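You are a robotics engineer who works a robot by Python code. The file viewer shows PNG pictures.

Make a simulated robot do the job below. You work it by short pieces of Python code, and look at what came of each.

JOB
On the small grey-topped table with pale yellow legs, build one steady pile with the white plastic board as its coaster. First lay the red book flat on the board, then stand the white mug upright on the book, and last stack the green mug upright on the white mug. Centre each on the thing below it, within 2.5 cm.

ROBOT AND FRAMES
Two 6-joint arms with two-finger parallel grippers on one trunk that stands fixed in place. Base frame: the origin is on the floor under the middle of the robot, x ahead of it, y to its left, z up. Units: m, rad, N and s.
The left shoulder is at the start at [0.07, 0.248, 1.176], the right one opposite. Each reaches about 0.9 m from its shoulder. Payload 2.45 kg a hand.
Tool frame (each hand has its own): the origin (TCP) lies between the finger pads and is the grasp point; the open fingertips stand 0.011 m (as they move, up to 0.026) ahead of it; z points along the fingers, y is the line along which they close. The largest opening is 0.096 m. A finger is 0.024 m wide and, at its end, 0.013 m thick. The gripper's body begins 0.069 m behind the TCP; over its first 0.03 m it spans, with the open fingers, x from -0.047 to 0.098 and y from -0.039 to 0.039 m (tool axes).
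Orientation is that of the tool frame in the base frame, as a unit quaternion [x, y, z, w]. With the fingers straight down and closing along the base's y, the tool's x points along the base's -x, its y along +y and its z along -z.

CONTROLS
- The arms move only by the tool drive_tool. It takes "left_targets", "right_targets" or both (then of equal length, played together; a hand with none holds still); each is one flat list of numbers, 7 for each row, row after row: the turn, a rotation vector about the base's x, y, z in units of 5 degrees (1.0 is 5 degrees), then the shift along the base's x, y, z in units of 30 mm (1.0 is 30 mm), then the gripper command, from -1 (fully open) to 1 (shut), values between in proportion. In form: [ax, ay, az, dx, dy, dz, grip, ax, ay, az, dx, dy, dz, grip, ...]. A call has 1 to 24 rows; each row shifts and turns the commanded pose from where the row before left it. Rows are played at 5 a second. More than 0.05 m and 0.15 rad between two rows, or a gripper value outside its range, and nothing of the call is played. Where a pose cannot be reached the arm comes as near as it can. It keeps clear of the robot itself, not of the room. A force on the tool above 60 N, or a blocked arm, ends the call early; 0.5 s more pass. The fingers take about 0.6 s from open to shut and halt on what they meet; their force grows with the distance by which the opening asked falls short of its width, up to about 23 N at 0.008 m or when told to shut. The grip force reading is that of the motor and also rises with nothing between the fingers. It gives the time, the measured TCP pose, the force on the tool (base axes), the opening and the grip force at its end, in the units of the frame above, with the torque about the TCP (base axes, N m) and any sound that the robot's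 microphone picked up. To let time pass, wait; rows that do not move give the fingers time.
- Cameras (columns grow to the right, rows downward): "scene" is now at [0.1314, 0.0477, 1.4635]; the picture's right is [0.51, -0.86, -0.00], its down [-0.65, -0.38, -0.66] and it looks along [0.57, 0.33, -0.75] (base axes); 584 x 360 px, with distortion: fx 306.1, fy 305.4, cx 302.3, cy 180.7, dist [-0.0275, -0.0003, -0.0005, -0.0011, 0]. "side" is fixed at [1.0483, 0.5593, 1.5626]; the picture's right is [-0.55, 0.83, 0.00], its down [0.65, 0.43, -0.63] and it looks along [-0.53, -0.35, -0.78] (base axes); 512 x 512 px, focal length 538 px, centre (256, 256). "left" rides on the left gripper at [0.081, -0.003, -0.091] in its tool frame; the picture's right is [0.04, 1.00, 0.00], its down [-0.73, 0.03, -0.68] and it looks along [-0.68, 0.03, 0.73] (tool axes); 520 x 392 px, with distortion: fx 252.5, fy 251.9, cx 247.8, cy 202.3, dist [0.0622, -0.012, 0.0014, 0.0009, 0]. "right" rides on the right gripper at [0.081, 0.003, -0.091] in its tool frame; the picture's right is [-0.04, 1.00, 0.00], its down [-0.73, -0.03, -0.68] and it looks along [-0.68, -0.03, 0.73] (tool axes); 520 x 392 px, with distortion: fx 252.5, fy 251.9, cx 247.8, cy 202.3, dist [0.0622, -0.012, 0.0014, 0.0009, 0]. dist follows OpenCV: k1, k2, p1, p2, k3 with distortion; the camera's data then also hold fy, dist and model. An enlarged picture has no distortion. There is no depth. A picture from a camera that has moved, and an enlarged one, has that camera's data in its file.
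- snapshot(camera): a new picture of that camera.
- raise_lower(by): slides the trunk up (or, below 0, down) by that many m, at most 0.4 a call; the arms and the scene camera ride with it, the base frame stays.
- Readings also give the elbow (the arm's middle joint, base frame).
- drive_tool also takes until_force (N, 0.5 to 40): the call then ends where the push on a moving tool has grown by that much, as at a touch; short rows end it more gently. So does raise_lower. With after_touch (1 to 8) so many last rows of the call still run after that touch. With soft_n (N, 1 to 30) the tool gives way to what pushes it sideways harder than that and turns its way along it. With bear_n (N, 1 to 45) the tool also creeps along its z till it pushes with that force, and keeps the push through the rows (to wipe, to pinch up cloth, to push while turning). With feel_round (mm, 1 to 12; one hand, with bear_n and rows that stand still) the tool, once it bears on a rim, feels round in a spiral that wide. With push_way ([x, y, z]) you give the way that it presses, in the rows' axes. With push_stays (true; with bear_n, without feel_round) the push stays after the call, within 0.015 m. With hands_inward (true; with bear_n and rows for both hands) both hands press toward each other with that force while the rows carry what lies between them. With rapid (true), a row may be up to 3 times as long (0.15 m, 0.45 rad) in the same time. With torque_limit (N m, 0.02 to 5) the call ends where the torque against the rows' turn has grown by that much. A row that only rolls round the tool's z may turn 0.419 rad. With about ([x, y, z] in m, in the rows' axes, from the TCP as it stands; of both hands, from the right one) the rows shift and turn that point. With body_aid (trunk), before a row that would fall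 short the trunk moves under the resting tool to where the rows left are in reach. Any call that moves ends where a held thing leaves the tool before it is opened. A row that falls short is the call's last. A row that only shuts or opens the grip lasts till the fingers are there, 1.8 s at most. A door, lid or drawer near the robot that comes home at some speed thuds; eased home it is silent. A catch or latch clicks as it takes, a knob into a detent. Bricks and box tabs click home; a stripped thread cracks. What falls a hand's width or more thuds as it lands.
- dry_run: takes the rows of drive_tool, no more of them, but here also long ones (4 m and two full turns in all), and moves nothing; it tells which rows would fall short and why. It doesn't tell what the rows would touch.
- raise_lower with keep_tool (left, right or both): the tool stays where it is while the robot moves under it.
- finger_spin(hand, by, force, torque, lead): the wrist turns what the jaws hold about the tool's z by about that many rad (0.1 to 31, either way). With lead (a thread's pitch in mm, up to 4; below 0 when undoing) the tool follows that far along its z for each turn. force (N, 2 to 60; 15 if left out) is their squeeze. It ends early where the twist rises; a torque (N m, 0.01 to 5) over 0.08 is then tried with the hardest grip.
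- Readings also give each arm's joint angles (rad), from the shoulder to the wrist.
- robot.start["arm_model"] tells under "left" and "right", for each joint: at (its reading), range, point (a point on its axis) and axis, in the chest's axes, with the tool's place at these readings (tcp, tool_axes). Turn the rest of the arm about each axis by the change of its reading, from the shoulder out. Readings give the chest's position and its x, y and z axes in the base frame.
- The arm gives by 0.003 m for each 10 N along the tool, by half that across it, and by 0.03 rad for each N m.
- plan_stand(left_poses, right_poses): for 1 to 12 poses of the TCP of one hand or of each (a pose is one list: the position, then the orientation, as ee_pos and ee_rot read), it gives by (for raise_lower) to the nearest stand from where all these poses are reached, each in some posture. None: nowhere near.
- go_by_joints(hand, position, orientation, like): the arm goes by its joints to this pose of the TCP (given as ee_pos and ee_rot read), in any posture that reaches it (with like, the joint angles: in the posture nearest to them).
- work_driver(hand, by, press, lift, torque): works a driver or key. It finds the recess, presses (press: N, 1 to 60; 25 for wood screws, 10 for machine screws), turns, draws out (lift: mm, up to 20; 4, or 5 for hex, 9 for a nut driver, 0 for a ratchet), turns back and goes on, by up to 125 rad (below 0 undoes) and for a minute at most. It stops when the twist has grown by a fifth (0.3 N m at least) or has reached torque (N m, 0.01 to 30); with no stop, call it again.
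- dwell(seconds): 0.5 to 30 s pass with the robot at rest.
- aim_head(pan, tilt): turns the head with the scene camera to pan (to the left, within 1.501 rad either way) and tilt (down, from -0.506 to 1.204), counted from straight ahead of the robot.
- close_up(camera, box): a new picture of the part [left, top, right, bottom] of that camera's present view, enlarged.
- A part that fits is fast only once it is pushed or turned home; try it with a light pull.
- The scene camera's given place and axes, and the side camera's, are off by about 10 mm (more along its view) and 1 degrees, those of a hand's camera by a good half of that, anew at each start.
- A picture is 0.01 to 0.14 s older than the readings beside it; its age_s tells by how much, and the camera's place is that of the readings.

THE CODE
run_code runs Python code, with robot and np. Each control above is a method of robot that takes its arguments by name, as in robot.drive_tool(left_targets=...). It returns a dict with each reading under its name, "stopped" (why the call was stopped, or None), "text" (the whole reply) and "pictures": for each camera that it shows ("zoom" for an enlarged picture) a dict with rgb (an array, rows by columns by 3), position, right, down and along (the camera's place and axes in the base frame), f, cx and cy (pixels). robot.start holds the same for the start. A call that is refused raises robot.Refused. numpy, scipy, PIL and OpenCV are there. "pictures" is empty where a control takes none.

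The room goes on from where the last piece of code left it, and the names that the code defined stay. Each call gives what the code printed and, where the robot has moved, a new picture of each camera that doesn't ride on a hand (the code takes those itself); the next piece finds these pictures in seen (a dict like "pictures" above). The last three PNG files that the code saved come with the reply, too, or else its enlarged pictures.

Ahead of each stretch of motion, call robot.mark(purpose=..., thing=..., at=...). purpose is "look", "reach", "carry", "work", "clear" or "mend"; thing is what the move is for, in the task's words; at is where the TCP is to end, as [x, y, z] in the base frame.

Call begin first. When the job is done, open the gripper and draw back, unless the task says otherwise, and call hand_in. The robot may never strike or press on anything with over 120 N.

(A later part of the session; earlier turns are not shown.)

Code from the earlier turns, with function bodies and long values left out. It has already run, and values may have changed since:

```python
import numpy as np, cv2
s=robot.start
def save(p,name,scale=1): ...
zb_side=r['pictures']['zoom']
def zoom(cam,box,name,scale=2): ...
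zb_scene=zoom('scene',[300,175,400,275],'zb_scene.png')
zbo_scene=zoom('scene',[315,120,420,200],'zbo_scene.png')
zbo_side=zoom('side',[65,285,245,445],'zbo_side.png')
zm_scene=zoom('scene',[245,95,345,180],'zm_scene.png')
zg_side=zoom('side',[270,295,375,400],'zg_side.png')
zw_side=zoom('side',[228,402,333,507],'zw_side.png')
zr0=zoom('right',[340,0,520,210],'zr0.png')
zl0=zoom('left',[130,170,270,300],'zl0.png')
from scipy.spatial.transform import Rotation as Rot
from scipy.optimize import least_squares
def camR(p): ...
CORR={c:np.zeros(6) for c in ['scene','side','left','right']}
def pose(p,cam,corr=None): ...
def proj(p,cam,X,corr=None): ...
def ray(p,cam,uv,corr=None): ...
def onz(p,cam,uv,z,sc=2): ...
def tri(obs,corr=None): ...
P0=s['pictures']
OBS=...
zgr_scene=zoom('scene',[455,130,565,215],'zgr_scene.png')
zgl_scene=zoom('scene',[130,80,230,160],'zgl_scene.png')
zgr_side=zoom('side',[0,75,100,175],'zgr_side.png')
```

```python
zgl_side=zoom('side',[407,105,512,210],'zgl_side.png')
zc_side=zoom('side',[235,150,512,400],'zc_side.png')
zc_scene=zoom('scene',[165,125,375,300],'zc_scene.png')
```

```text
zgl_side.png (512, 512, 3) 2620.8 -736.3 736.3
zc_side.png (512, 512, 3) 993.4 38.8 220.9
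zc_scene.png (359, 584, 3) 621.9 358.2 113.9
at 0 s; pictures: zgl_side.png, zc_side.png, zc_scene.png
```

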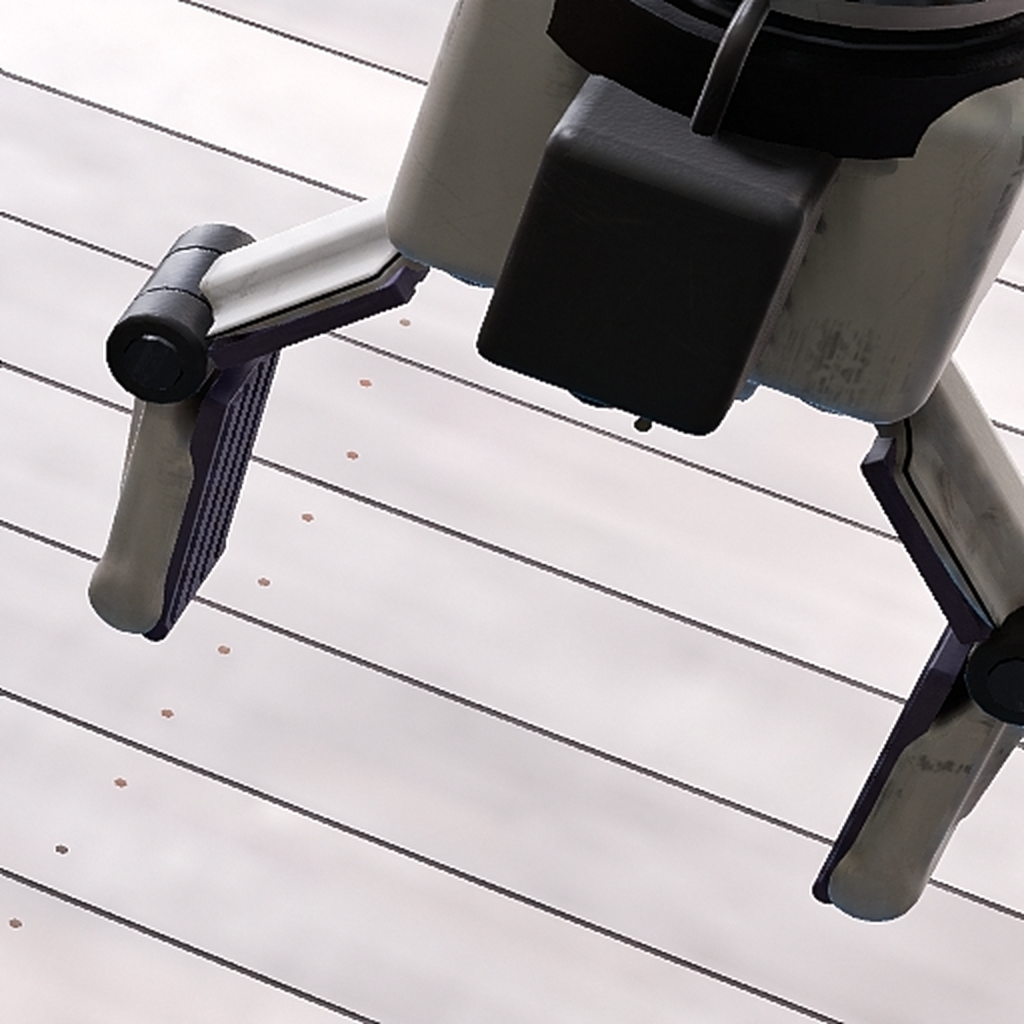

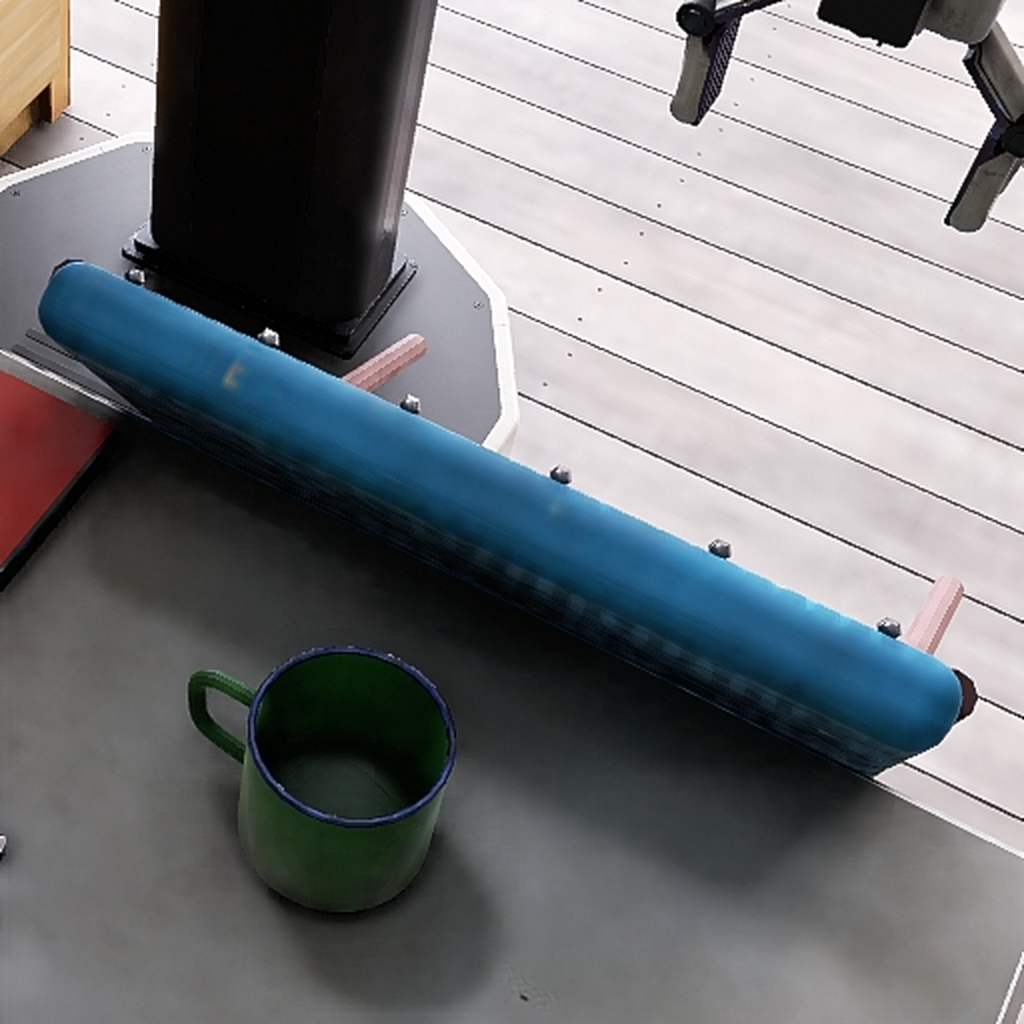

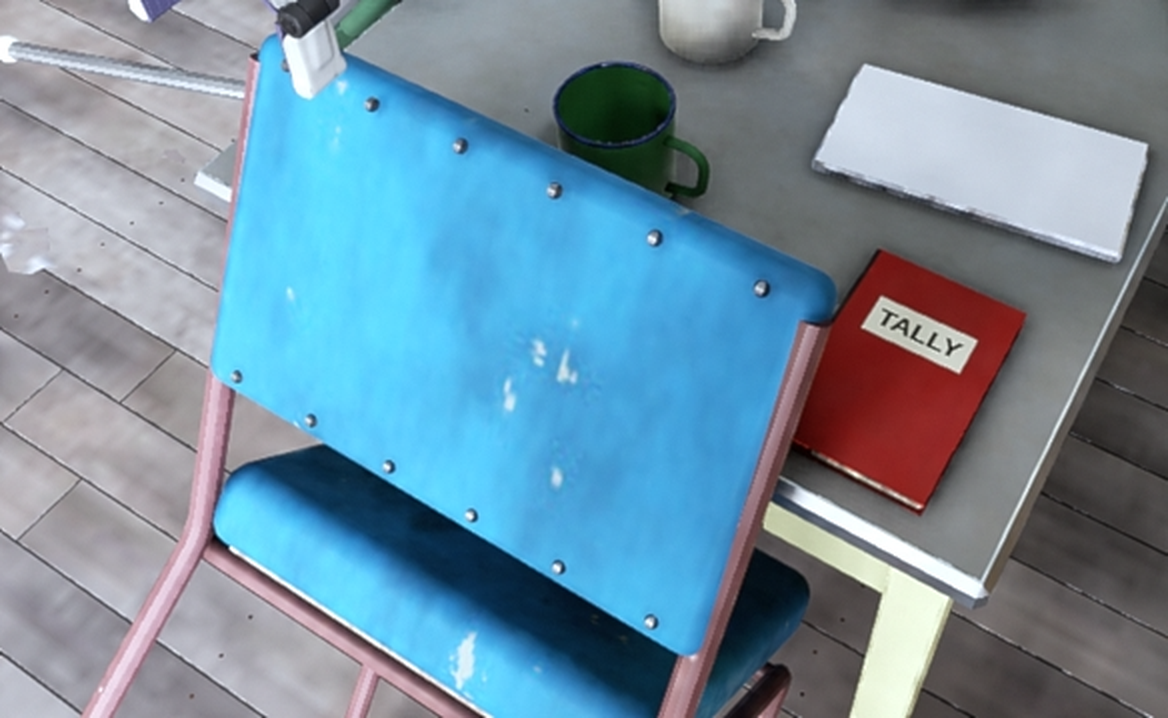

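```python
del OBS['riv3']
OBS.update({
'r1':[(zc_side,'side',(136,276)),(zc_scene,'scene',(761,288)),(P0['left'],'left',(15,325))],
'r2':[(zc_side,'side',(268,338)),(zc_scene,'scene',(654,238)),(P0['left'],'left',(155,330))],
'r3':[(zc_side,'side',(411,404)),(zc_scene,'scene',(554,190))],
'r4':[(zc_side,'side',(561,474)),(zc_scene,'scene',(460,145)),(P0['left'],'left',(417,340))],
'r5':[(zc_side,'side',(720,549)),(zc_scene,'scene',(372,103)),(zl0,'left',(946,13))],
'r6':[(zc_side,'side',(889,628)),(P0['left'],'left',(667,348))],
})
def T(r,h): return np.array(r[h+'_ee_pos']),Rot.from_quat(r[h+'_ee_rot']).as_matrix()
TL,TR=T(s,'left'),T(s,'right')
KN=[(zgr_scene,'scene',TR,1,1,(274,293)),(zgr_scene,'scene',TR,1,-1,(877,511)),(zgr_side,'side',TR,-1,1,(661,707)),
(P0['right'],'right',TR,1,1,(829,438)),(P0['right'],'right',TR,1,-1,(155,457)),
(zgl_scene,'scene',TL,1,1,(323,268)),(zgl_scene,'scene',TL,1,-1,(738,461)),(zgl_side,'side',TL,-1,-1,(152,362)),(zgl_side,'side',TL,-1,1,(1016,682)),
(P0['left'],'left',TL,1,1,(891,470)),(P0['left'],'left',TL,1,-1,(130,452))]
TIP=[(zgl_scene,'scene',TL,1,1,(441,453)),(zgl_scene,'scene',TL,-1,1,(519,398)),(zgr_side,'side',TR,-1,-1,(263,694)),(zgr_side,'side',TR,1,-1,(375,617)),(zgl_side,'side',TL,-1,-1,(162,640)),(zgl_side,'side',TL,1,-1,(226,550))]
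cams=['scene','side','left','right']
LEVEL=[['B_nr','B_fr','B_fl','L_nl','L_fl','L_fr','L_nr'],['P_nr','P_fr','P_fl','P_nl'],['r1','r2','r3','r4','r5','r6'],['T_nr','spot','Bb_fr']]
def BA(verbose=True):
    global CORR,PTS
    names=list(OBS)
    x0=np.r_[np.zeros(24),[0.014,0.058,-0.03],[0.011,0.048,0.011],np.concatenate([tri(OBS[k]) for k in names])]
    def res(x):
        corr={c:x[6*i:6*i+6] for i,c in enumerate(cams)}
        kn=x[24:27];tp=x[27:30];X=dict(zip(names,x[30:].reshape(-1,3)))
        r=[]
        for c in cams:
            k=1 if c in('scene','side') else 0.6
            r+=list(corr[c][:3]/(np.array([.007,.007,.012])*k))+list(corr[c][3:]/(0.012*k))
        for k in names:
            for p,c,uv in OBS[k]: r+=list((proj(p,c,X[k],corr)[0]*2-uv)/2.0)
        for L,v,sg in((KN,kn,2.5),(TIP,tp,4)):
            for p,c,(t,R),sx,sy,uv in L: r+=list((proj(p,c,t+R@(v*[sx,sy,1]),corr)[0]*2-uv)/sg)
        r+=list((tp-[0.011,0.048,0.011])/0.001)
        for g in LEVEL:
            z=np.array([X[k][2] for k in g]); r+=list((z-z.mean())/0.0006)
        return np.array(r)
    o=least_squares(res,x0,loss='soft_l1',f_scale=2,x_scale=0.01)
    CORR={c:o.x[6*i:6*i+6] for i,c in enumerate(cams)}
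    PTS=dict(zip(names,o.x[30:].reshape(-1,3)))
    if verbose:
        print('rms',np.sqrt(np.mean(o.fun**2)),CORR,o.x[24:30])
        for k in names: print(k,PTS[k],[(proj(p,c,PTS[k])[0]*2-uv).round(0) for p,c,uv in OBS[k]])
        for L,v in((KN,o.x[24:27]),(TIP,o.x[27:30])):
            print([(c,(proj(p,c,t+R@(v*[sx,sy,1]))[0]*2-uv).round(0)) for p,c,(t,R),sx,sy,uv in L])
BA()
```

```text
rms 0.4318616192077778 {'scene': array([ 0.0041, -0.0002,  0.0077, -0.0096,  0.0045, -0.0127]), 'side': array([-0.0041,  0.0028, -0.0045,  0.0028,  0.0017,  0.005 ]), 'left': array([-0.0026,  0.0032,  0.0024, -0.0039,  0.0001, -0.0006]), 'right': array([ 0.0012,  0.0041, -0.0077, -0.0006,  0.0017, -0.0052])} [ 0.0137  0.0608 -0.0354  0.0118  0.0481  0.0113]
B_nr [0.5076 0.115  0.7924] [array([-1., -0.]), array([-1., -0.])]
B_fr [0.6733 0.1159 0.7925] [array([0., 0.]), array([ 0., -1.]), array([-0., -1.])]
B_fl [0.6719 0.2259 0.7922] [array([-0., -1.]), array([-1., -1.])]
Bb_fr [0.6732 0.1158 0.7795] [array([1., 0.]), array([-1., -0.])]
L_nl [0.6052 0.2051 0.7926] [array([0., 0.]), array([0., 0.])]
L_fl [0.635  0.2053 0.7927] [array([-0.,  0.]), array([-1.,  1.])]
L_fr [0.6351 0.1352 0.7927] [array([-0.,  0.]), array([-0.,  0.]), array([-0., -0.])]
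L_nr [0.605  0.1349 0.7926] [array([-0.,  0.]), array([-0.,  0.])]
P_nr [0.7581 0.0807 0.7886] [array([-1.,  0.]), array([-0.,  2.]), array([2., 1.])]
P_fr [0.8723 0.0964 0.7886] [array([1., 1.]), array([1., 0.])]
P_fl [0.8411 0.3199 0.7887] [array([-2., -0.]), array([-2., -1.]), array([ 0., -1.])]
P_nl [0.727  0.3029 0.7882] [array([ 0., -0.]), array([-1.,  2.]), array([-0.,  4.])]
T_nr [0.4875 0.0674 0.7789] [array([-1., -1.]), array([-1., -1.])]
spot [0.6657 0.5241 0.7794] [array([0., 1.]), array([ 1., -1.]), array([-0., -2.])]
r1 [0.5144 0.2355 0.915 ] [array([-1.,  0.]), array([-0., -0.]), array([ 0., -1.])]
r2 [0.5144 0.3048 0.9149] [array([ 1., -0.]), array([ 1., -0.]), array([ 0., -0.])]
r3 [0.5144 0.375  0.9149] [array([0., 0.]), array([0., 0.])]
r4 [0.5146 0.4449 0.915 ] [array([0., 0.]), array([0., 0.]), array([ 0., -0.])]
r5 [0.5149 0.515  0.9149] [array([ 0., -0.]), array([-0.,  0.]), array([-0.,  0.])]
r6 [0.515  0.585  0.9148] [array([ 1., -0.]), array([-1.,  0.])]
[('scene', array([3., 0.])), ('scene', array([ 0., -2.])), ('side', array([0., 1.])), ('right', array([0., 2.])), ('right', array([ 0., -1.])), ('scene', array([0., 3.])), ('scene', array([-0.,  0.])), ('side', array([-1.,  1.])), ('side', array([ 1., -0.])), ('left', array([0., 2.])), ('left', array([-0., -2.]))]
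[('scene', array([ 2., -2.])), ('scene', array([ 0., -3.])), ('side', array([2., 1.])), ('side', array([ 2., -0.])), ('side', array([ 1., -1.])), ('side', array([-3., -0.]))]
at 0 s; pictures: none, as the robot has not moved
```

```python
def rimpts(p,box):
    im=p['rgb'].astype(int); x0,y0,x1,y1=[v//2 for v in box]
    m=(im[...,2]>im[...,0]+18)&(im[...,2]>im[...,1]+14)&(im[...,1]<110)&(im[...,2]<150)
    mm=np.zeros_like(m); mm[y0:y1,x0:x1]=m[y0:y1,x0:x1]
    v,u=np.nonzero(mm); return np.c_[u+.5,v+.5]
def fitrim(views,x0):
    def res(x):
        r=[]
        for p,c,uv in views:
            X=onz(p,c,uv,x[2],1); r.append((np.linalg.norm(X[:,:2]-x[:2],axis=1)-x[3])*np.sqrt(1000/len(uv)))
        return np.concatenate(r)
    o=least_squares(res,x0,loss='soft_l1',f_scale=0.002)
    return o.x,np.std(o.fun)
Wv=[(zw_side,'side',rimpts(zw_side,(230,100,900,760))),(zm_scene,'scene',rimpts(zm_scene,(510,75,760,240))),(zl0,'left',rimpts(zl0,(520,550,800,710)))]
Gv=[(zg_side,'side',rimpts(zg_side,(300,140,880,650))),(zm_scene,'scene',rimpts(zm_scene,(300,370,575,562))),(zl0,'left',rimpts(zl0,(355,140,700,380)))]
W,e=fitrim(Wv,[0.84,0.47,0.86,0.04]);print('white',W,e,[len(v[2]) for v in Wv])
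G,e=fitrim(Gv,[0.65,0.42,0.86,0.04]);print('green',G,e,[len(v[2]) for v in Gv])
for nm,p,C,pts in(('w',zw_side,W,[(247,420),(272,420),(850,440),(876,440)]),('g',zg_side,G,[(312,370),(334,375),(840,415),(863,415)])):
    print(nm,np.linalg.norm(onz(p,'side',pts,C[2])[:,:2]-C[:2],axis=1))
print('w handle',tri([(zw_side,'side',(120,195)),(zm_scene,'scene',(797,255)),(zl0,'left',(462,580))]))
print('g handle',tri([(zg_side,'side',(180,255)),(zm_scene,'scene',(617,588)),(zl0,'left',(278,205))]))
print('low rivets',tri([(zc_scene,'scene',(236,376)),(P0['left'],'left',(647,20))]),tri([(zc_scene,'scene',(388,466)),(P0['left'],'left',(438,10))]))
print('post top',tri([(zb_scene,'scene',(415,207)),(zb_side,'side',(785,30))]))
print('wardrobe floor',onz(P0['side'],'side',[(505,337),(300,540),(45,795)],0),onz(P0['scene'],'scene',[(945,660),(995,440)],0))
print('table outer',onz(zb_scene,'scene',[(720,685),(690,690),(1045,5)],0.773))
print('pot',onz(P0['scene'],'scene',[(735,248),(672,205),(792,215)],0.779),onz(P0['side'],'side',[(190,912),(340,1015)],0.87))
AM=s['arm_model']
def FK(h,q,chest=None,links=False):
    m=AM[h]; R=np.eye(3); t=np.zeros(3); pts=[]
    for i in range(7):
        a=np.array(m['axis'][i]); p=np.array(m['point'][i]); pts.append(R@p+t)
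        if not a.any(): continue
        Ri=Rot.from_rotvec(a/np.linalg.norm(a)*(q[i]-m['at'][i])).as_matrix()
        t=t+R@(p-Ri@p); R=R@Ri
    C=np.array(s['chest axes']).T; c=np.array(s['chest position'],float)
    if chest is not None: c[2]=chest
    P=c+C@(R@np.array(m['tcp'])+t); RR=C@R@np.array(m['tool_axes']).T
    if links: return P,RR,np.array([c+C@p for p in pts])
    return P,RR
for h in('left','right'): print(FK(h,s[h+'_joint angles'],links=True))
```

```text
white [0.8202 0.4497 0.8607 0.0409] 0.0006480239065643275 [10935, 1088, 889]
green [0.6403 0.4199 0.8604 0.0409] 0.0008400898781705931 [7788, 1502, 1944]
w [0.042  0.0386 0.0392 0.0427]
g [0.0423 0.0389 0.0392 0.0427]
w handle [0.8207 0.379  0.8418]
g handle [0.6415 0.3488 0.8393]
low rivets [0.3913 0.5853 0.7133] [0.391  0.4451 0.7144]
post top [0.5171 0.2014 0.9035]
wardrobe floor [[-0.4196 -0.4263  0.    ]
 [ 0.2524 -0.4358  0.    ]
 [ 0.8524 -0.441   0.    ]] [[ 0.8538 -0.4389  0.    ]
 [ 1.5447 -0.4445  0.    ]]
table outer [[0.4857 0.0608 0.773 ]
 [0.479  0.0686 0.773 ]
 [0.8369 0.0606 0.773 ]]
pot [[0.9817 0.276  0.779 ]
 [1.037  0.4267 0.779 ]
 [1.1276 0.2232 0.779 ]] [[0.9689 0.2547 0.87  ]
 [0.9646 0.3741 0.87  ]]
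(array([0.4201, 0.4851, 1.0588]), array([[-1.    ,  0.0001,  0.0014],
       [ 0.0002,  1.    ,  0.0004],
       [-0.0014,  0.0004, -1.    ]]), array([[0.0709, 0.1754, 1.1755],
       [0.0709, 0.2477, 1.1755],
       [0.081 , 0.3434, 1.2343],
       [0.1351, 0.5667, 1.366 ],
       [0.2363, 0.557 , 1.3424],
       [0.4198, 0.485 , 1.2654],
       [0.4199, 0.485 , 1.2104]]))
(array([ 0.6575, -0.099 ,  1.0116]), array([[-1.    , -0.0009,  0.001 ],
       [-0.001 ,  1.    ,  0.0003],
       [-0.001 ,  0.0003, -1.    ]]), array([[ 0.0709, -0.1764,  1.1755],
       [ 0.0709, -0.2487,  1.1756],
       [ 0.1588, -0.2165,  1.2384],
       [ 0.3818, -0.1413,  1.3599],
       [ 0.4805, -0.1222,  1.332 ],
       [ 0.6573, -0.099 ,  1.2182],
       [ 0.6574, -0.099 ,  1.1632]]))
at 0 s; pictures: none, as the robot has not moved
```

```python
IDX=[0,1,3,4,5,6]
def IK(h,P,R,q0=None,chest=None,tries=1):
    m=AM[h]; rg=np.array(m['range'])[IDX]; best=None
    rng=np.random.default_rng(0)
    for k in range(tries):
        q=np.array(q0 if q0 is not None else m['at'],float)
        x0=np.clip(q[IDX],rg[:,0]+1e-3,rg[:,1]-1e-3) if k==0 else rng.uniform(rg[:,0],rg[:,1])
        def res(x):
            q[IDX]=x; p,r=FK(h,q,chest)
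            return np.r_[p+[0.0035,0.003,-0.0015]-P,0.2*Rot.from_matrix(r@R.T).as_rotvec()]
        o=least_squares(res,x0,bounds=(rg[:,0],rg[:,1]),max_nfev=60)
        q[IDX]=o.x; e=np.linalg.norm(o.fun)
        if best is None or e<best[1]-1e-5: best=(q.copy(),e)
        if e<1e-4: break
    return best
def ori(yaw,pitch,roll=0):
    # fingers point toward azimuth yaw, pitch below horizontal; roll 0: camera (tool x) on top, closing axis level
    y,p=np.radians([yaw,pitch])
    z=np.array([np.cos(y)*np.cos(p),np.sin(y)*np.cos(p),-np.sin(p)])
    x=np.array([np.cos(y)*np.sin(p),np.sin(y)*np.sin(p),np.cos(p)])
    return np.array([x,np.cross(z,x),z]).T@Rot.from_euler('z',roll,degrees=True).as_matrix()
# wrist workspace of right arm: max y for radius from the pitch axis
for h in ['right']:
  for el in [0.035,0.3,0.6,0.9,1.2,1.5,1.8,2.1]:
    q=np.array(AM[h]['at']);q[1]=-0.40;q[3]=el
    w=FK(h,q,links=True)[2][5]; print(el,'y',round(w[1],3),'radius',round(np.hypot(w[0]-0.0709,w[2]-1.1755),3),'dist',round(np.linalg.norm(w-[0.0709,-0.2487,1.1755]),3))
```

```text
0.035 y 0.019 radius 0.634 dist 0.688
0.3 y 0.017 radius 0.635 dist 0.689
0.6 y 0.004 radius 0.626 dist 0.675
0.9 y -0.018 radius 0.603 dist 0.646
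1.2 y -0.047 radius 0.568 dist 0.603
1.5 y -0.082 radius 0.521 dist 0.547
1.8 y -0.118 radius 0.46 dist 0.478
2.1 y -0.153 radius 0.388 dist 0.4
at 0 s; pictures: none, as the robot has not moved
```

```python
def ony(p,cam,uv,y,sc=2):
    t,d=ray(p,cam,np.array(uv,float)/sc); return np.squeeze(t+d*((y-t[1])/d[:,1:2]))
print('hat brim',ony(P0['side'],'side',[(395,235),(385,150),(405,20),(520,70)],-0.41))
print('hat crown',ony(P0['side'],'side',[(478,120)],-0.31))
# chair top: tangent lines in xz
L=[]
for p,c,uv in[(zl0,'left',(800,124)),(zm_scene,'scene',(300,555)),(zc_side,'side',(640,520))]:
    t,d=ray(p,c,np.array(uv)/2); d=d[0][[0,2]]; d/=np.linalg.norm(d); n=np.array([-d[1],d[0]]); n*=np.sign(n[1]); L.append((n,n@t[[0,2]]))
print('chair top circle x,z,r',np.linalg.solve([[*n,1] for n,_ in L],[b for _,b in L]),L)
print('chair end',ony(zb_side,'side',[(724,110),(735,160),(765,190),(930,325),(790,22)],0.21))
a,b=0.0825,0.055
gx,gy=np.meshgrid(np.linspace(-a,a,21),np.linspace(-b,b,15)); U=np.c_[gx.ravel(),gy.ravel()]; Cn=np.array([[a,b],[a,-b],[-a,b],[-a,-b]])
for cor in[(-.125,0),(-.115,0),(-.125,-.02),(-.11,-.02),(-.10,-.04),(-.115,-.04),(-.125,.02)]:
    out=[]
    for S in(U,Cn):
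        rel=S-cor; v=np.c_[rel[:,1],-rel[:,0]]; v/=np.linalg.norm(v,axis=1,keepdims=True)
        F=v.mean(0); M=(S[:,0]*v[:,1]-S[:,1]*v[:,0]).mean()
        out.append((round((M+b*F[0])/F[1],3),round(F[0]/-F[1],2)))
    c0=np.array([0.590,0.1707])
    for ang in range(20,60):
        R2=Rot.from_euler('z',-ang,degrees=True).as_matrix()[:2,:2]
        fr=c0+cor+R2@(Cn[1]-cor)
        if fr[1]<0.016:break
    print(cor,out,ang,fr,c0+cor+R2@(-np.array(cor)))
zh=zoom('side',[170,0,300,130],'zh.png')
zbk=zoom('right',[420,0,500,75],'zbk.png')
```

```text
hat brim [[-0.0722 -0.41    0.4856]
 [-0.0693 -0.41    0.6435]
 [-0.1429 -0.41    0.8147]
 [-0.45   -0.41    0.6   ]]
hat crown [-0.1766 -0.31    0.6726]
chair top circle x,z,r [0.5309 0.914  0.0098] [(array([0.7644, 0.6447]), np.float64(1.0048978734201846)), (array([0.8019, 0.5974]), np.float64(0.9815877898118066)), (array([-0.7714,  0.6364]), np.float64(0.18185162624754822))]
chair end [[0.5552 0.21   0.9163]
 [0.5514 0.21   0.8967]
 [0.5397 0.21   0.876 ]
 [0.4639 0.21   0.7533]
 [0.529  0.21   0.9211]]
(-0.125, 0) [(np.float64(0.013), np.float64(0.0)), (np.float64(0.055), np.float64(0.0))] 32 [0.6118 0.0141] [0.571  0.1045]
(-0.115, 0) [(np.float64(0.014), np.float64(0.0)), (np.float64(0.068), np.float64(0.0))] 34 [0.608  0.0147] [0.5703 0.1064]
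(-0.125, -0.02) [(np.float64(0.003), np.float64(0.17)), (np.float64(0.045), np.float64(0.13))] 31 [0.6248 0.0138] [0.5824 0.1035]
(-0.11, -0.02) [(np.float64(0.005), np.float64(0.19)), (np.float64(0.064), np.float64(0.12))] 34 [0.62  0.014] [0.5824 0.1058]
(-0.1, -0.04) [(np.float64(-0.006), np.float64(0.43)), (np.float64(0.056), np.float64(0.25))] 35 [0.6309 0.0137] [0.5949 0.1061]
(-0.115, -0.04) [(np.float64(-0.006), np.float64(0.37)), (np.float64(0.035), np.float64(0.28))] 32 [0.6345 0.0133] [0.5937 0.1037]
(-0.125, 0.02) [(np.float64(0.022), np.float64(-0.17)), (np.float64(0.059), np.float64(-0.13))] 33 [0.5982 0.0148] [0.5589 0.1058]
zh.png (512, 512, 3) 2116.8 338.7 1008.2
zbk.png (392, 520, 3) 1368.5 -831.1 1048.9
at 0 s; pictures: zh.png, zbk.png
```

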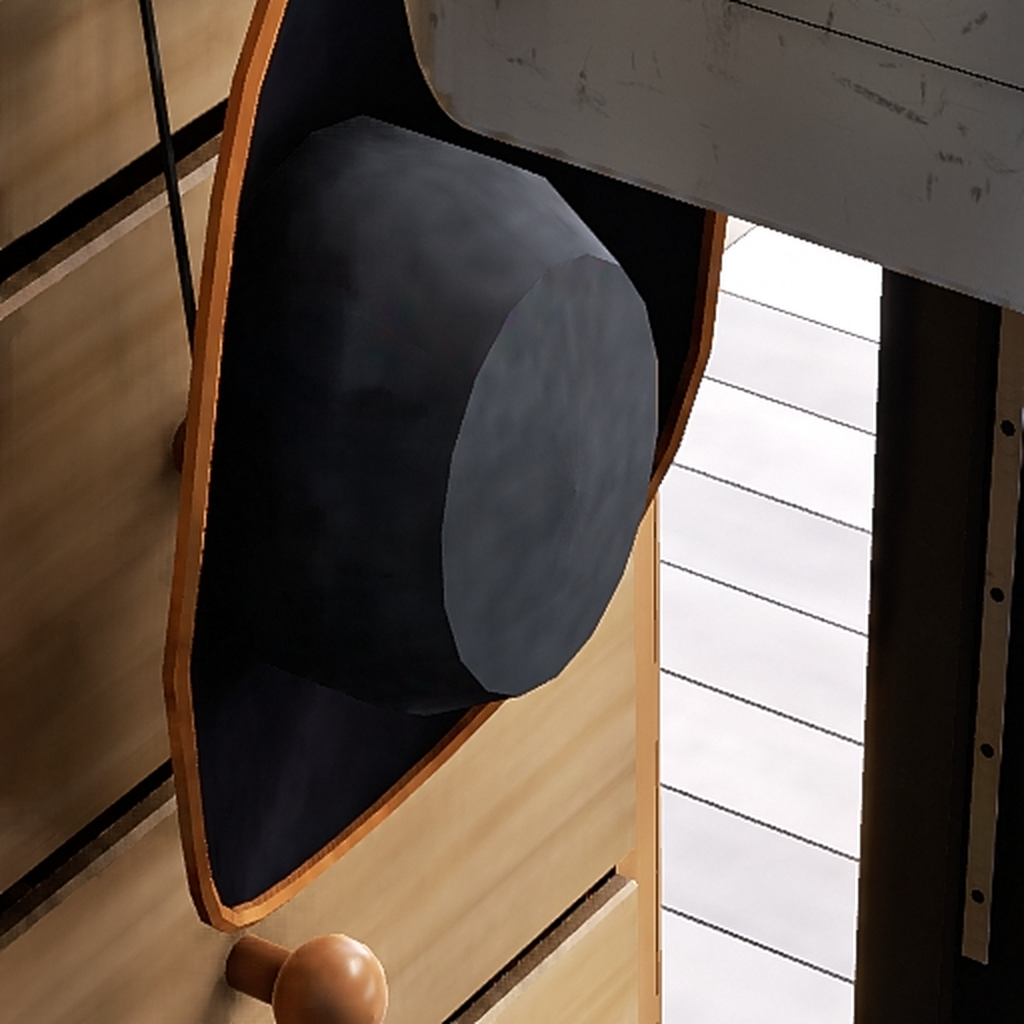

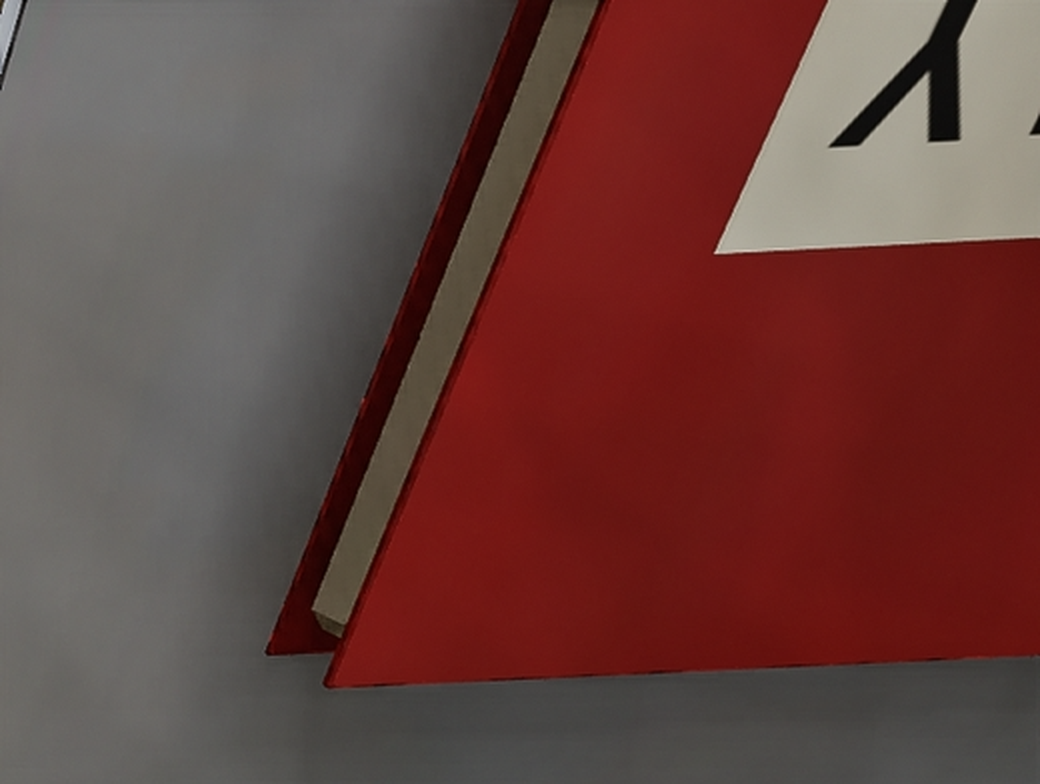

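```python
KR=[('pre',(0.625,-0.04,0.786),ori(104,0,-90)),('pinch',(0.61,0.02,0.786),ori(104,0,-90)),('pinch110',(0.61,0.02,0.786),ori(110,0,-90)),
('down',(0.76,0.116,0.812),ori(56,7,-90)),('up35',(0.768,0.127,0.829),ori(56,35,-90)),('up40',(0.768,0.127,0.829),ori(56,40,-90)),('out40',(0.750,0.10,0.829),ori(56,40,-90))]
KL=[('over',(0.635,0.25,0.96),ori(90,90)),('push0',(0.635,0.245,0.808),ori(90,90)),('push1',(0.646,0.135,0.808),ori(57,90)),
('white',(0.82,0.45,0.838),ori(42,52)),('whiteup',(0.82,0.45,0.9),ori(42,52)),('wplace',(0.80,0.2,0.861),ori(42,52)),
('green',(0.64,0.42,0.838),ori(90,60)),('greenup',(0.66,0.40,0.97),ori(80,60)),('gplace',(0.80,0.2,0.944),ori(35,60))]
for ch in(1.10,1.05,1.0):
    print('chest',ch)
    for h,K in(('right',KR),('left',KL)):
        q=None
        for n,P,R in K:
            q,e=IK(h,np.array(P),R,q,ch); pts=FK(h,q,ch,True)[2]
            print(' ',h,n,q.round(2),round(e,4),'elbow',pts[3].round(2),'wrist',pts[5].round(2))
```

```text
chest 1.1
  right pre [ 1.35 -0.01  0.    0.57  1.4  -1.74 -0.8 ] 0.0 elbow [ 0.43 -0.25  0.99] wrist [ 0.67 -0.24  0.79]
  right pinch [ 1.4  -0.1   0.    0.7   1.45 -1.65 -0.87] 0.0 elbow [ 0.43 -0.21  1.01] wrist [ 0.66 -0.18  0.79]
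  right pinch110 [ 1.28 -0.11  0.    0.4   1.39 -1.74 -0.7 ] 0.0 elbow [ 0.42 -0.21  0.96] wrist [ 0.68 -0.18  0.79]
  right down [ 1.52 -0.32  0.    0.81  2.26 -0.91 -1.05] 0.0 elbow [ 0.43 -0.13  1.05] wrist [ 0.64 -0.06  0.84]
  right up35 [ 1.7  -0.38  0.    0.77  1.52 -0.51 -0.27] 0.0 elbow [ 0.42 -0.11  1.11] wrist [ 0.67 -0.02  0.95]
  right up40 [ 1.7  -0.39  0.    0.71  1.24 -0.5   0.  ] 0.0 elbow [ 0.42 -0.1   1.11] wrist [ 0.68 -0.01  0.96]
  right out40 [ 1.8  -0.38  0.    0.95  1.52 -0.51 -0.3 ] 0.0 elbow [ 0.42 -0.11  1.15] wrist [ 0.66 -0.03  0.96]
  left over [ 2.32 -0.    0.    1.41  0.   -0.91 -1.57] 0.0 elbow [0.37 0.25 1.33] wrist [0.63 0.25 1.17]
  left push0 [ 2.05 -0.01  0.    1.4   0.01 -0.65 -1.57] 0.0 elbow [0.42 0.24 1.25] wrist [0.63 0.24 1.02]
  left push1 [ 2.01 -0.24  0.    1.28  0.15 -0.73 -2.05] 0.0 elbow [0.41 0.16 1.23] wrist [0.64 0.13 1.02]
  left white [ 1.74  0.18  0.    0.69 -0.7  -0.57 -2.09] 0.0 elbow [0.44 0.32 1.13] wrist [0.72 0.36 1.  ]
  left whiteup [ 1.86  0.18  0.    0.75 -0.68 -0.62 -2.13] 0.0 elbow [0.43 0.32 1.18] wrist [0.72 0.36 1.06]
  left wplace [ 1.85 -0.23  0.    0.87 -0.75 -0.72 -1.66] 0.0 elbow [0.43 0.16 1.17] wrist [0.7  0.11 1.03]
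  left green [ 2.04  0.14  0.    1.36 -0.86 -0.81 -1.05] 0.0 elbow [0.42 0.3  1.24] wrist [0.64 0.31 1.02]
  left greenup [ 2.28  0.1   0.    1.37 -0.76 -0.91 -1.35] 0.0 elbow [0.38 0.29 1.32] wrist [0.64 0.3  1.15]
  left gplace [ 2.   -0.18  0.    0.86 -0.41 -0.8  -2.11] 0.0 elbow [0.42 0.18 1.23] wrist [0.71 0.14 1.12]
chest 1.05
  right pre [ 1.53 -0.01  0.    0.82  1.39 -1.72 -0.87] 0.0 elbow [ 0.45 -0.25  1.  ] wrist [ 0.67 -0.24  0.79]
  right pinch [ 1.56 -0.11  0.    0.91  1.46 -1.65 -0.92] 0.0 elbow [ 0.44 -0.21  1.02] wrist [ 0.66 -0.18  0.79]
  right pinch110 [ 1.49 -0.11  0.    0.73  1.39 -1.73 -0.82] 0.0 elbow [ 0.44 -0.21  0.99] wrist [ 0.68 -0.18  0.79]
  right down [ 1.67 -0.34  0.    0.96  2.31 -0.94 -1.04] 0.0 elbow [ 0.43 -0.12  1.06] wrist [ 0.64 -0.06  0.84]
  right up35 [ 1.82 -0.4   0.    0.86  1.52 -0.54 -0.23] 0.0 elbow [ 0.41 -0.1   1.11] wrist [ 0.67 -0.02  0.95]
  right up40 [ 1.82 -0.4   0.    0.79  1.25 -0.54  0.04] 0.001 elbow [ 0.41 -0.1   1.1 ] wrist [ 0.68 -0.01  0.96]
  right out40 [ 1.91 -0.39  0.    1.02  1.49 -0.55 -0.22] 0.0 elbow [ 0.41 -0.11  1.14] wrist [ 0.66 -0.03  0.96]
  left over [ 2.39 -0.    0.    1.37  0.   -1.02 -1.57] 0.0 elbow [0.35 0.25 1.3 ] wrist [0.63 0.25 1.17]
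  left push0 [ 2.15 -0.01  0.    1.43  0.01 -0.72 -1.57] 0.0 elbow [0.4  0.24 1.23] wrist [0.63 0.24 1.02]
  left push1 [ 2.11 -0.24  0.    1.31  0.17 -0.8  -2.06] 0.0 elbow [0.4  0.16 1.21] wrist [0.64 0.13 1.02]
  left white [ 1.84  0.18  0.    0.75 -0.69 -0.61 -2.12] 0.0 elbow [0.44 0.32 1.12] wrist [0.72 0.36 1.  ]
  left whiteup [ 1.94  0.18  0.    0.76 -0.65 -0.68 -2.19] 0.0 elbow [0.43 0.32 1.16] wrist [0.72 0.36 1.06]
  left wplace [ 1.95 -0.23  0.    0.9  -0.68 -0.75 -1.73] 0.0 elbow [0.42 0.16 1.16] wrist [0.7  0.11 1.03]
  left green [ 2.14  0.14  0.    1.38 -0.82 -0.87 -1.11] 0.0 elbow [0.4  0.3  1.22] wrist [0.64 0.31 1.02]
  left greenup [ 2.35  0.1   0.    1.34 -0.71 -0.99 -1.43] 0.0 elbow [0.36 0.29 1.29] wrist [0.64 0.3  1.15]
  left gplace [ 2.07 -0.18  0.    0.83 -0.36 -0.88 -2.17] 0.0 elbow [0.41 0.18 1.2 ] wrist [0.71 0.14 1.12]
chest 1.0
  right pre [ 1.67 -0.01  0.    0.97  1.39 -1.72 -0.89] 0.0 elbow [ 0.45 -0.25  1.01] wrist [ 0.67 -0.24  0.79]
  right pinch [ 1.7  -0.12  0.    1.05  1.48 -1.66 -0.93] 0.0 elbow [ 0.45 -0.2   1.02] wrist [ 0.66 -0.18  0.79]
  right pinch110 [ 1.64 -0.12  0.    0.9   1.41 -1.73 -0.84] 0.0 elbow [ 0.45 -0.2   1.  ] wrist [ 0.68 -0.18  0.79]
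  right down [ 1.8  -0.35  0.    1.07  2.32 -0.95 -1.  ] 0.0 elbow [ 0.42 -0.12  1.05] wrist [ 0.64 -0.06  0.84]
  right up35 [ 1.93 -0.4   0.    0.91  1.47 -0.57 -0.13] 0.0013 elbow [ 0.41 -0.1   1.09] wrist [ 0.67 -0.02  0.95]
  right up40 [ 1.91 -0.4   0.    0.83  1.21 -0.59  0.12] 0.0035 elbow [ 0.41 -0.1   1.09] wrist [ 0.68 -0.01  0.96]
  right out40 [ 2.02 -0.4   0.    1.05  1.43 -0.58 -0.12] 0.0 elbow [ 0.4  -0.1   1.12] wrist [ 0.66 -0.03  0.96]
  left over [ 2.45 -0.    0.    1.3   0.   -1.14 -1.57] 0.0 elbow [0.34 0.25 1.27] wrist [0.63 0.25 1.17]
  left push0 [ 2.24 -0.01  0.    1.43  0.01 -0.81 -1.57] 0.0 elbow [0.39 0.24 1.21] wrist [0.63 0.24 1.02]
  left push1 [ 2.2  -0.24  0.    1.31  0.18 -0.88 -2.07] 0.0 elbow [0.38 0.16 1.19] wrist [0.64 0.13 1.02]
  left white [ 1.93  0.18  0.    0.76 -0.66 -0.67 -2.18] 0.0 elbow [0.43 0.32 1.1 ] wrist [0.72 0.36 1.  ]
  left whiteup [ 2.01  0.18  0.    0.73 -0.6  -0.76 -2.26] 0.0 elbow [0.42 0.32 1.13] wrist [0.72 0.36 1.06]
  left wplace [ 2.03 -0.23  0.    0.9  -0.61 -0.81 -1.82] 0.0 elbow [0.41 0.16 1.13] wrist [0.7  0.11 1.03]
  left green [ 2.23  0.14  0.    1.39 -0.78 -0.94 -1.18] 0.0 elbow [0.38 0.3  1.2 ] wrist [0.64 0.31 1.02]
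  left greenup [ 2.41  0.1   0.    1.28 -0.67 -1.09 -1.51] 0.0 elbow [0.34 0.28 1.26] wrist [0.64 0.3  1.15]
  left gplace [ 2.11 -0.18  0.    0.75 -0.32 -0.99 -2.23] 0.0 elbow [0.4  0.18 1.16] wrist [0.71 0.14 1.12]
at 0 s; pictures: none, as the robot has not moved
```

```python
from scipy.special import comb
def ease(n):
    t=np.arange(1,n+1)/n; return 0.5-0.5*np.cos(np.pi*t)
def trap(n,k=3):
    v=np.minimum(np.minimum(np.arange(1,n+1),np.arange(n,0,-1))/(k+1),1); return np.cumsum(v)/v.sum()
def bez(C,u):
    C=np.array(C,float); n=len(C)-1; t=np.linspace(0,1,400)
    B=sum(comb(n,i)*((1-t)**(n-i)*t**i)[:,None]*C[i] for i in range(n+1))
    L=np.r_[0,np.cumsum(np.linalg.norm(np.diff(B,axis=0),axis=1))]
    if L[-1]<1e-9: return np.repeat(C[:1],len(u),0)
    return np.stack([np.interp(u*L[-1],L,B[:,k]) for k in range(3)],1)
def slerp(R0,R1,u):
    w=Rot.from_matrix(R1@R0.T).as_rotvec(); return [Rot.from_rotvec(w*x).as_matrix()@R0 for x in u]
def win(u,a,b): return np.clip((u-a)/(b-a),0,1)
def g_of(gap): return np.clip(1-np.array(gap,float)/0.048,-1,1)
def rows(start,Ps,Rs,gaps):
    p,R=start; out=[]; gaps=np.broadcast_to(gaps,(len(Ps),))
    for P,Rn,g in zip(Ps,Rs,gaps):
        out+=list(np.degrees(Rot.from_matrix(Rn@R.T).as_rotvec())/5)+list((P-p)/0.03)+[float(g_of(g))]; p,R=P,Rn
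    A=np.array(out).reshape(-1,7)
    print('rows',len(A),'max step',round(np.linalg.norm(A[:,3:6],axis=1).max()*0.03,4),'max turn',round(np.radians(np.linalg.norm(A[:,:3],axis=1).max()*5),3))
    return [float(x) for x in out]
def tipz(gap): return -0.074+np.sqrt(0.0545**2-(gap/2+0.0128-0.022)**2)+0.0467
def boxpts(x,y,z,d=0.006):
    g=np.meshgrid(*[np.linspace(a,b,max(2,int(abs(b-a)/d)+1)) for a,b in(x,y,z)]); return np.stack([k.ravel() for k in g],1)
def handpts(gap):
    tz=tipz(gap); h=gap/2; D={}
    D['finger']=np.vstack([boxpts((-.012,.012),(sg*h,sg*(h+.013)),(tz-.04,tz)) for sg in(1,-1)])
    D['knuckle']=np.vstack([boxpts((-.014,.014),(sg*(h+.004),sg*(h+.022)),(tz-.055,tz-.038)) for sg in(1,-1)])
    D['body']=np.vstack([boxpts((-.03,.03),(-.04,.04),(-.125,-.069)),boxpts((-.047,0),(-.018,.018),(-.12,-.075))])
    D['cam']=boxpts((.055,.11),(-.02,.02),(-.125,-.075))
    an=np.linspace(0,6.283,24); D['wrist']=np.array([[.047*np.cos(a),.047*np.sin(a),z] for a in an for z in np.arange(-.26,-.115,.01)])
    return D
def d_chair(X):
    a=np.array([0.41,0.70]);b=np.array([0.538,0.913]); xz=X[:,[0,2]]; t=np.clip((xz-a)@(b-a)/((b-a)@(b-a)),0,1)
    d=np.linalg.norm(xz-(a+t[:,None]*(b-a)),axis=1)-0.022; dy=np.maximum(0.19-X[:,1],X[:,1]-0.63)
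    return np.where((d<0)&(dy<0),np.maximum(d,dy),np.hypot(np.maximum(d,0),np.maximum(dy,0)))
def d_box(X,c,hs,yaw=0):
    q=np.abs((X-c)@Rot.from_euler('z',yaw,degrees=True).as_matrix())-hs
    return np.linalg.norm(np.maximum(q,0),axis=1)+np.minimum(q.max(1),0)
def d_mug(X,c,zb,az=-90):
    dr=np.linalg.norm(X[:,:2]-c,axis=1)-0.0425; dz=np.abs(X[:,2]-zb-0.0415)-0.0415
    d=np.hypot(np.maximum(dr,0),np.maximum(dz,0))+np.minimum(np.maximum(dr,dz),0)
    return d
def d_handle(X,c,zb,az=-90):
    a=np.radians(az); return d_box(X,np.r_[c+0.058*np.array([np.cos(a),np.sin(a)]),zb+0.044],np.array([0.018,0.005,0.028]),az)
ZT=0.779
BC=np.mean([PTS[k] for k in('P_nr','P_fr','P_fl','P_nl')],0)
OB={'chair':d_chair,'table':lambda X:d_box(X,np.array([0.95,0.38,0.765]),np.array([0.47,0.32,0.014])),
'board':lambda X:d_box(X,np.r_[BC[:2],0.7838],np.array([0.06,0.115,0.0048]),8),
'green':lambda X:d_mug(X,G[:2],ZT),'ghandle':lambda X:d_handle(X,G[:2],ZT),'white':lambda X:d_mug(X,W[:2],ZT),'whandle':lambda X:d_handle(X,W[:2],ZT),
'wardrobe':lambda X:X[:,1]+0.39,'pot':lambda X:d_box(X,np.array([1.08,0.31,0.83]),np.array([0.12,0.12,0.06]))}
def clear(Ps,Rs,gaps,lim=0.05):
    gaps=np.broadcast_to(gaps,(len(Ps),)); best={}
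    for i,(P,R,g) in enumerate(zip(Ps,Rs,gaps)):
        for part,X in handpts(g).items():
            Xw=X@R.T+P
            for k,f in OB.items():
                d=f(Xw).min()
                if k not in best or d<best[k][0]: best[k]=(round(float(d),4),part,i)
    print({k:v for k,v in best.items() if v[0]<lim})
last=s
n=16;u=trap(n)
pl,Rl=T(last,'left');pr,Rr=T(last,'right')
PL=bez([pl,(0.60,0.30,1.06),(0.637,0.255,1.04),(0.636,0.253,0.915)],u); RL=slerp(Rl,ori(90,90),win(u,0,0.85)); gL=0.096+(0.04-0.096)*win(u,0,0.6)
PR=bez([pr,(0.65,-0.07,0.93),(0.626,-0.045,0.872)],u); RR=slerp(Rr,ori(104,0,-90),u); gR=0.096+(0.05-0.096)*win(u,0.2,0.9)
clear(PL,RL,gL);clear(PR,RR,gR)
clear([PL[-1]-[0,0,z] for z in np.linspace(0,0.106,8)],[RL[-1]]*8,0.04)
rl=rows((pl,Rl),PL,RL,gL); rr=rows((pr,Rr),PR,RR,gR)
print(robot.dry_run(left_targets=rl,right_targets=rr)['text'])
```

```text
{'chair': (0.0357, 'knuckle', 15)}
{}
{'chair': (0.0316, 'wrist', 7), 'table': (0.0039, 'finger', 7), 'green': (0.0263, 'cam', 7), 'ghandle': (0.033, 'cam', 7)}
rows 16 max step 0.0309 max turn 0.142
rows 16 max step 0.0117 max turn 0.122
every row is in reach
at 0 s; pictures: scene, side
```

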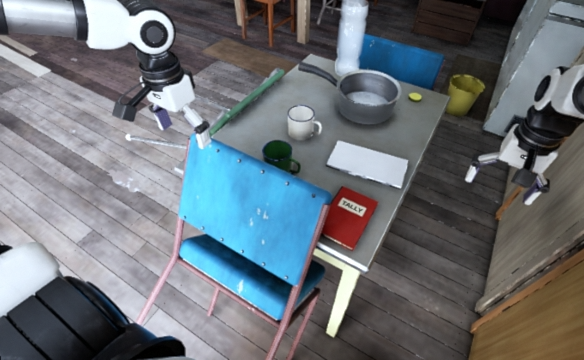

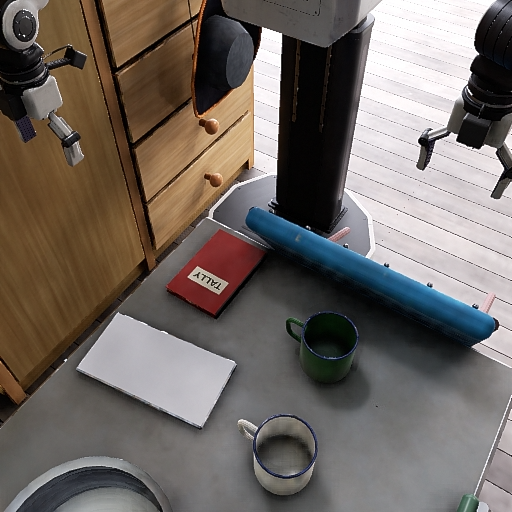

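```python
robot.mark(purpose='reach',thing='red book',at=[0.636,0.253,0.83])
last=robot.drive_tool(left_targets=rl,right_targets=rr)
print(last['text'])
pl1=robot.snapshot(camera='left')['pictures']['left']; save(pl1,'l1.png',2)
pr1=robot.snapshot(camera='right')['pictures']['right']; save(pr1,'r1.png',2)
```

```text
time: 4.4
left_ee_pos: [0.6331, 0.2521, 0.914]
left_ee_rot: [0.708, 0.706, 0.0, -0.001]
left_force: [0.2, 0.5, 0.8]
left_ft_torque: [0.02, 0.01, -0.01]
left_finger_gap: 0.0414
left_finger_force: 0.0
left_joint angles: [2.119, 0.007, 0.0, 1.433, -0.005, -0.684, -1.574]
left_elbow: [0.409, 0.2508, 1.3443]
right_ee_pos: [0.6231, -0.0456, 0.8715]
right_ee_rot: [-0.083, 0.703, 0.701, -0.088]
right_force: [0.4, 1.3, 0.8]
right_ft_torque: [0.0, 0.04, -0.01]
right_finger_gap: 0.051
right_finger_force: 0.0
right_joint angles: [1.4, -0.002, 0.0, 0.651, 1.391, -1.733, -0.834]
right_elbow: [0.4357, -0.2488, 1.0804]
left joints allow a turn about the tool's z of: [1.396, -4.538]
right joints allow a turn about the tool's z of: [3.665, -2.094]
trunk travel left (down, up): [-0.66, 0.18]
chest position: [0.0063, -0.0003, 1.1762]
chest axes: [[1.0, 0.0, -0.0048], [0.0, 1.0, -0.0002], [0.0048, 0.0002, 1.0]]
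head pan, tilt: [0.531, 0.85]
at 4 s; pictures: scene, side, l1.png, r1.png
```

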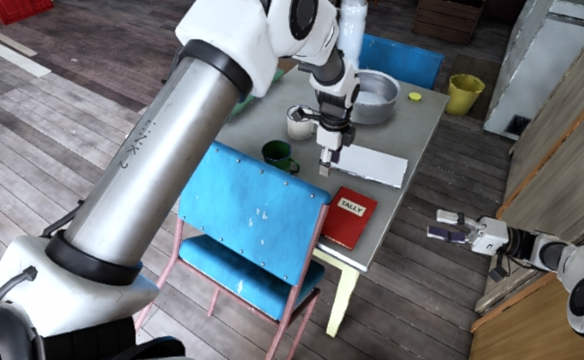

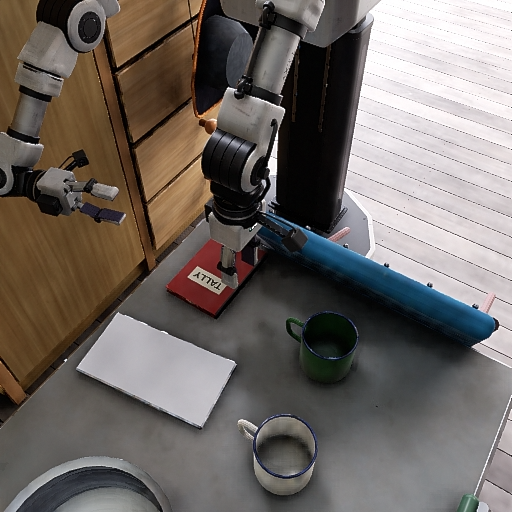

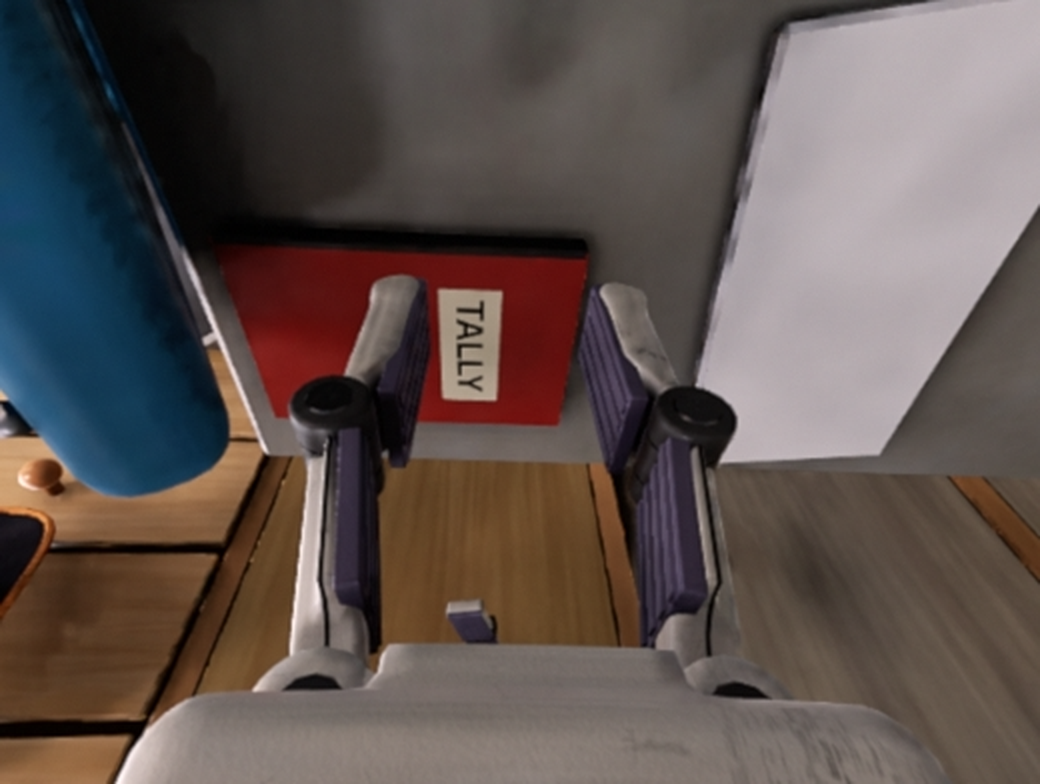

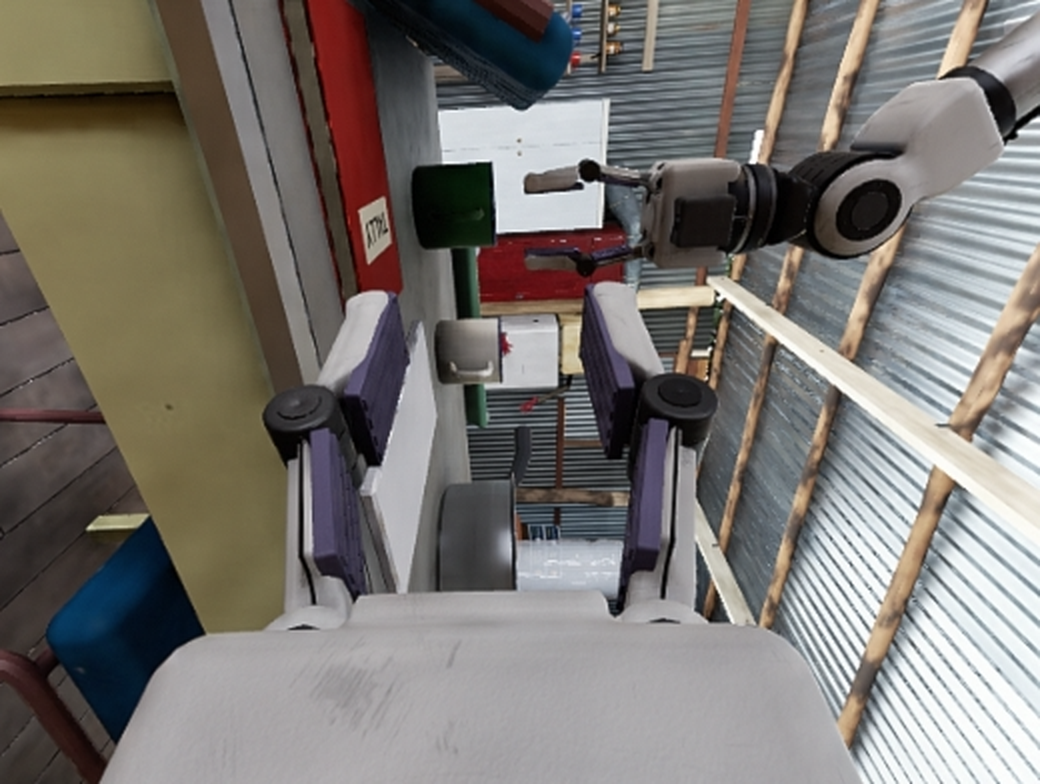

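```python
st1=last
zl1=zoom('left',[90,100,330,240],'zl1.png')
zr1=zoom('right',[150,70,290,200],'zr1.png')
zr1m=zoom('right',[200,150,265,200],'zr1m.png')
for k in['B_nr','B_fr','B_fl','L_nl','L_fl','L_fr','L_nr','T_nr']:
    print(k,(proj(zl1,'left',PTS[k])*2).round(0),(proj(zr1,'right',PTS[k])*2).round(0))
```

```text
zl1.png (392, 520, 3) 555.8 340.3 266.1
zr1.png (392, 520, 3) 769.4 343.5 398.4
zr1m.png (392, 520, 3) 1974.1 379.2 409.2
B_nr [[197. 560.]] [[ 101. -505.]]
B_fr [[816. 576.]] [[295. 593.]]
B_fl [[875. 194.]] [[393. 430.]]
L_nl [[550. 274.]] [[339. 160.]]
L_fl [[689. 279.]] [[359. 297.]]
L_fr [[677. 520.]] [[287. 371.]]
L_nr [[560. 517.]] [[259. 205.]]
T_nr [[185. 638.]] [[-216. -850.]]
at 4 s; pictures: zl1.png, zr1.png, zr1m.png
```

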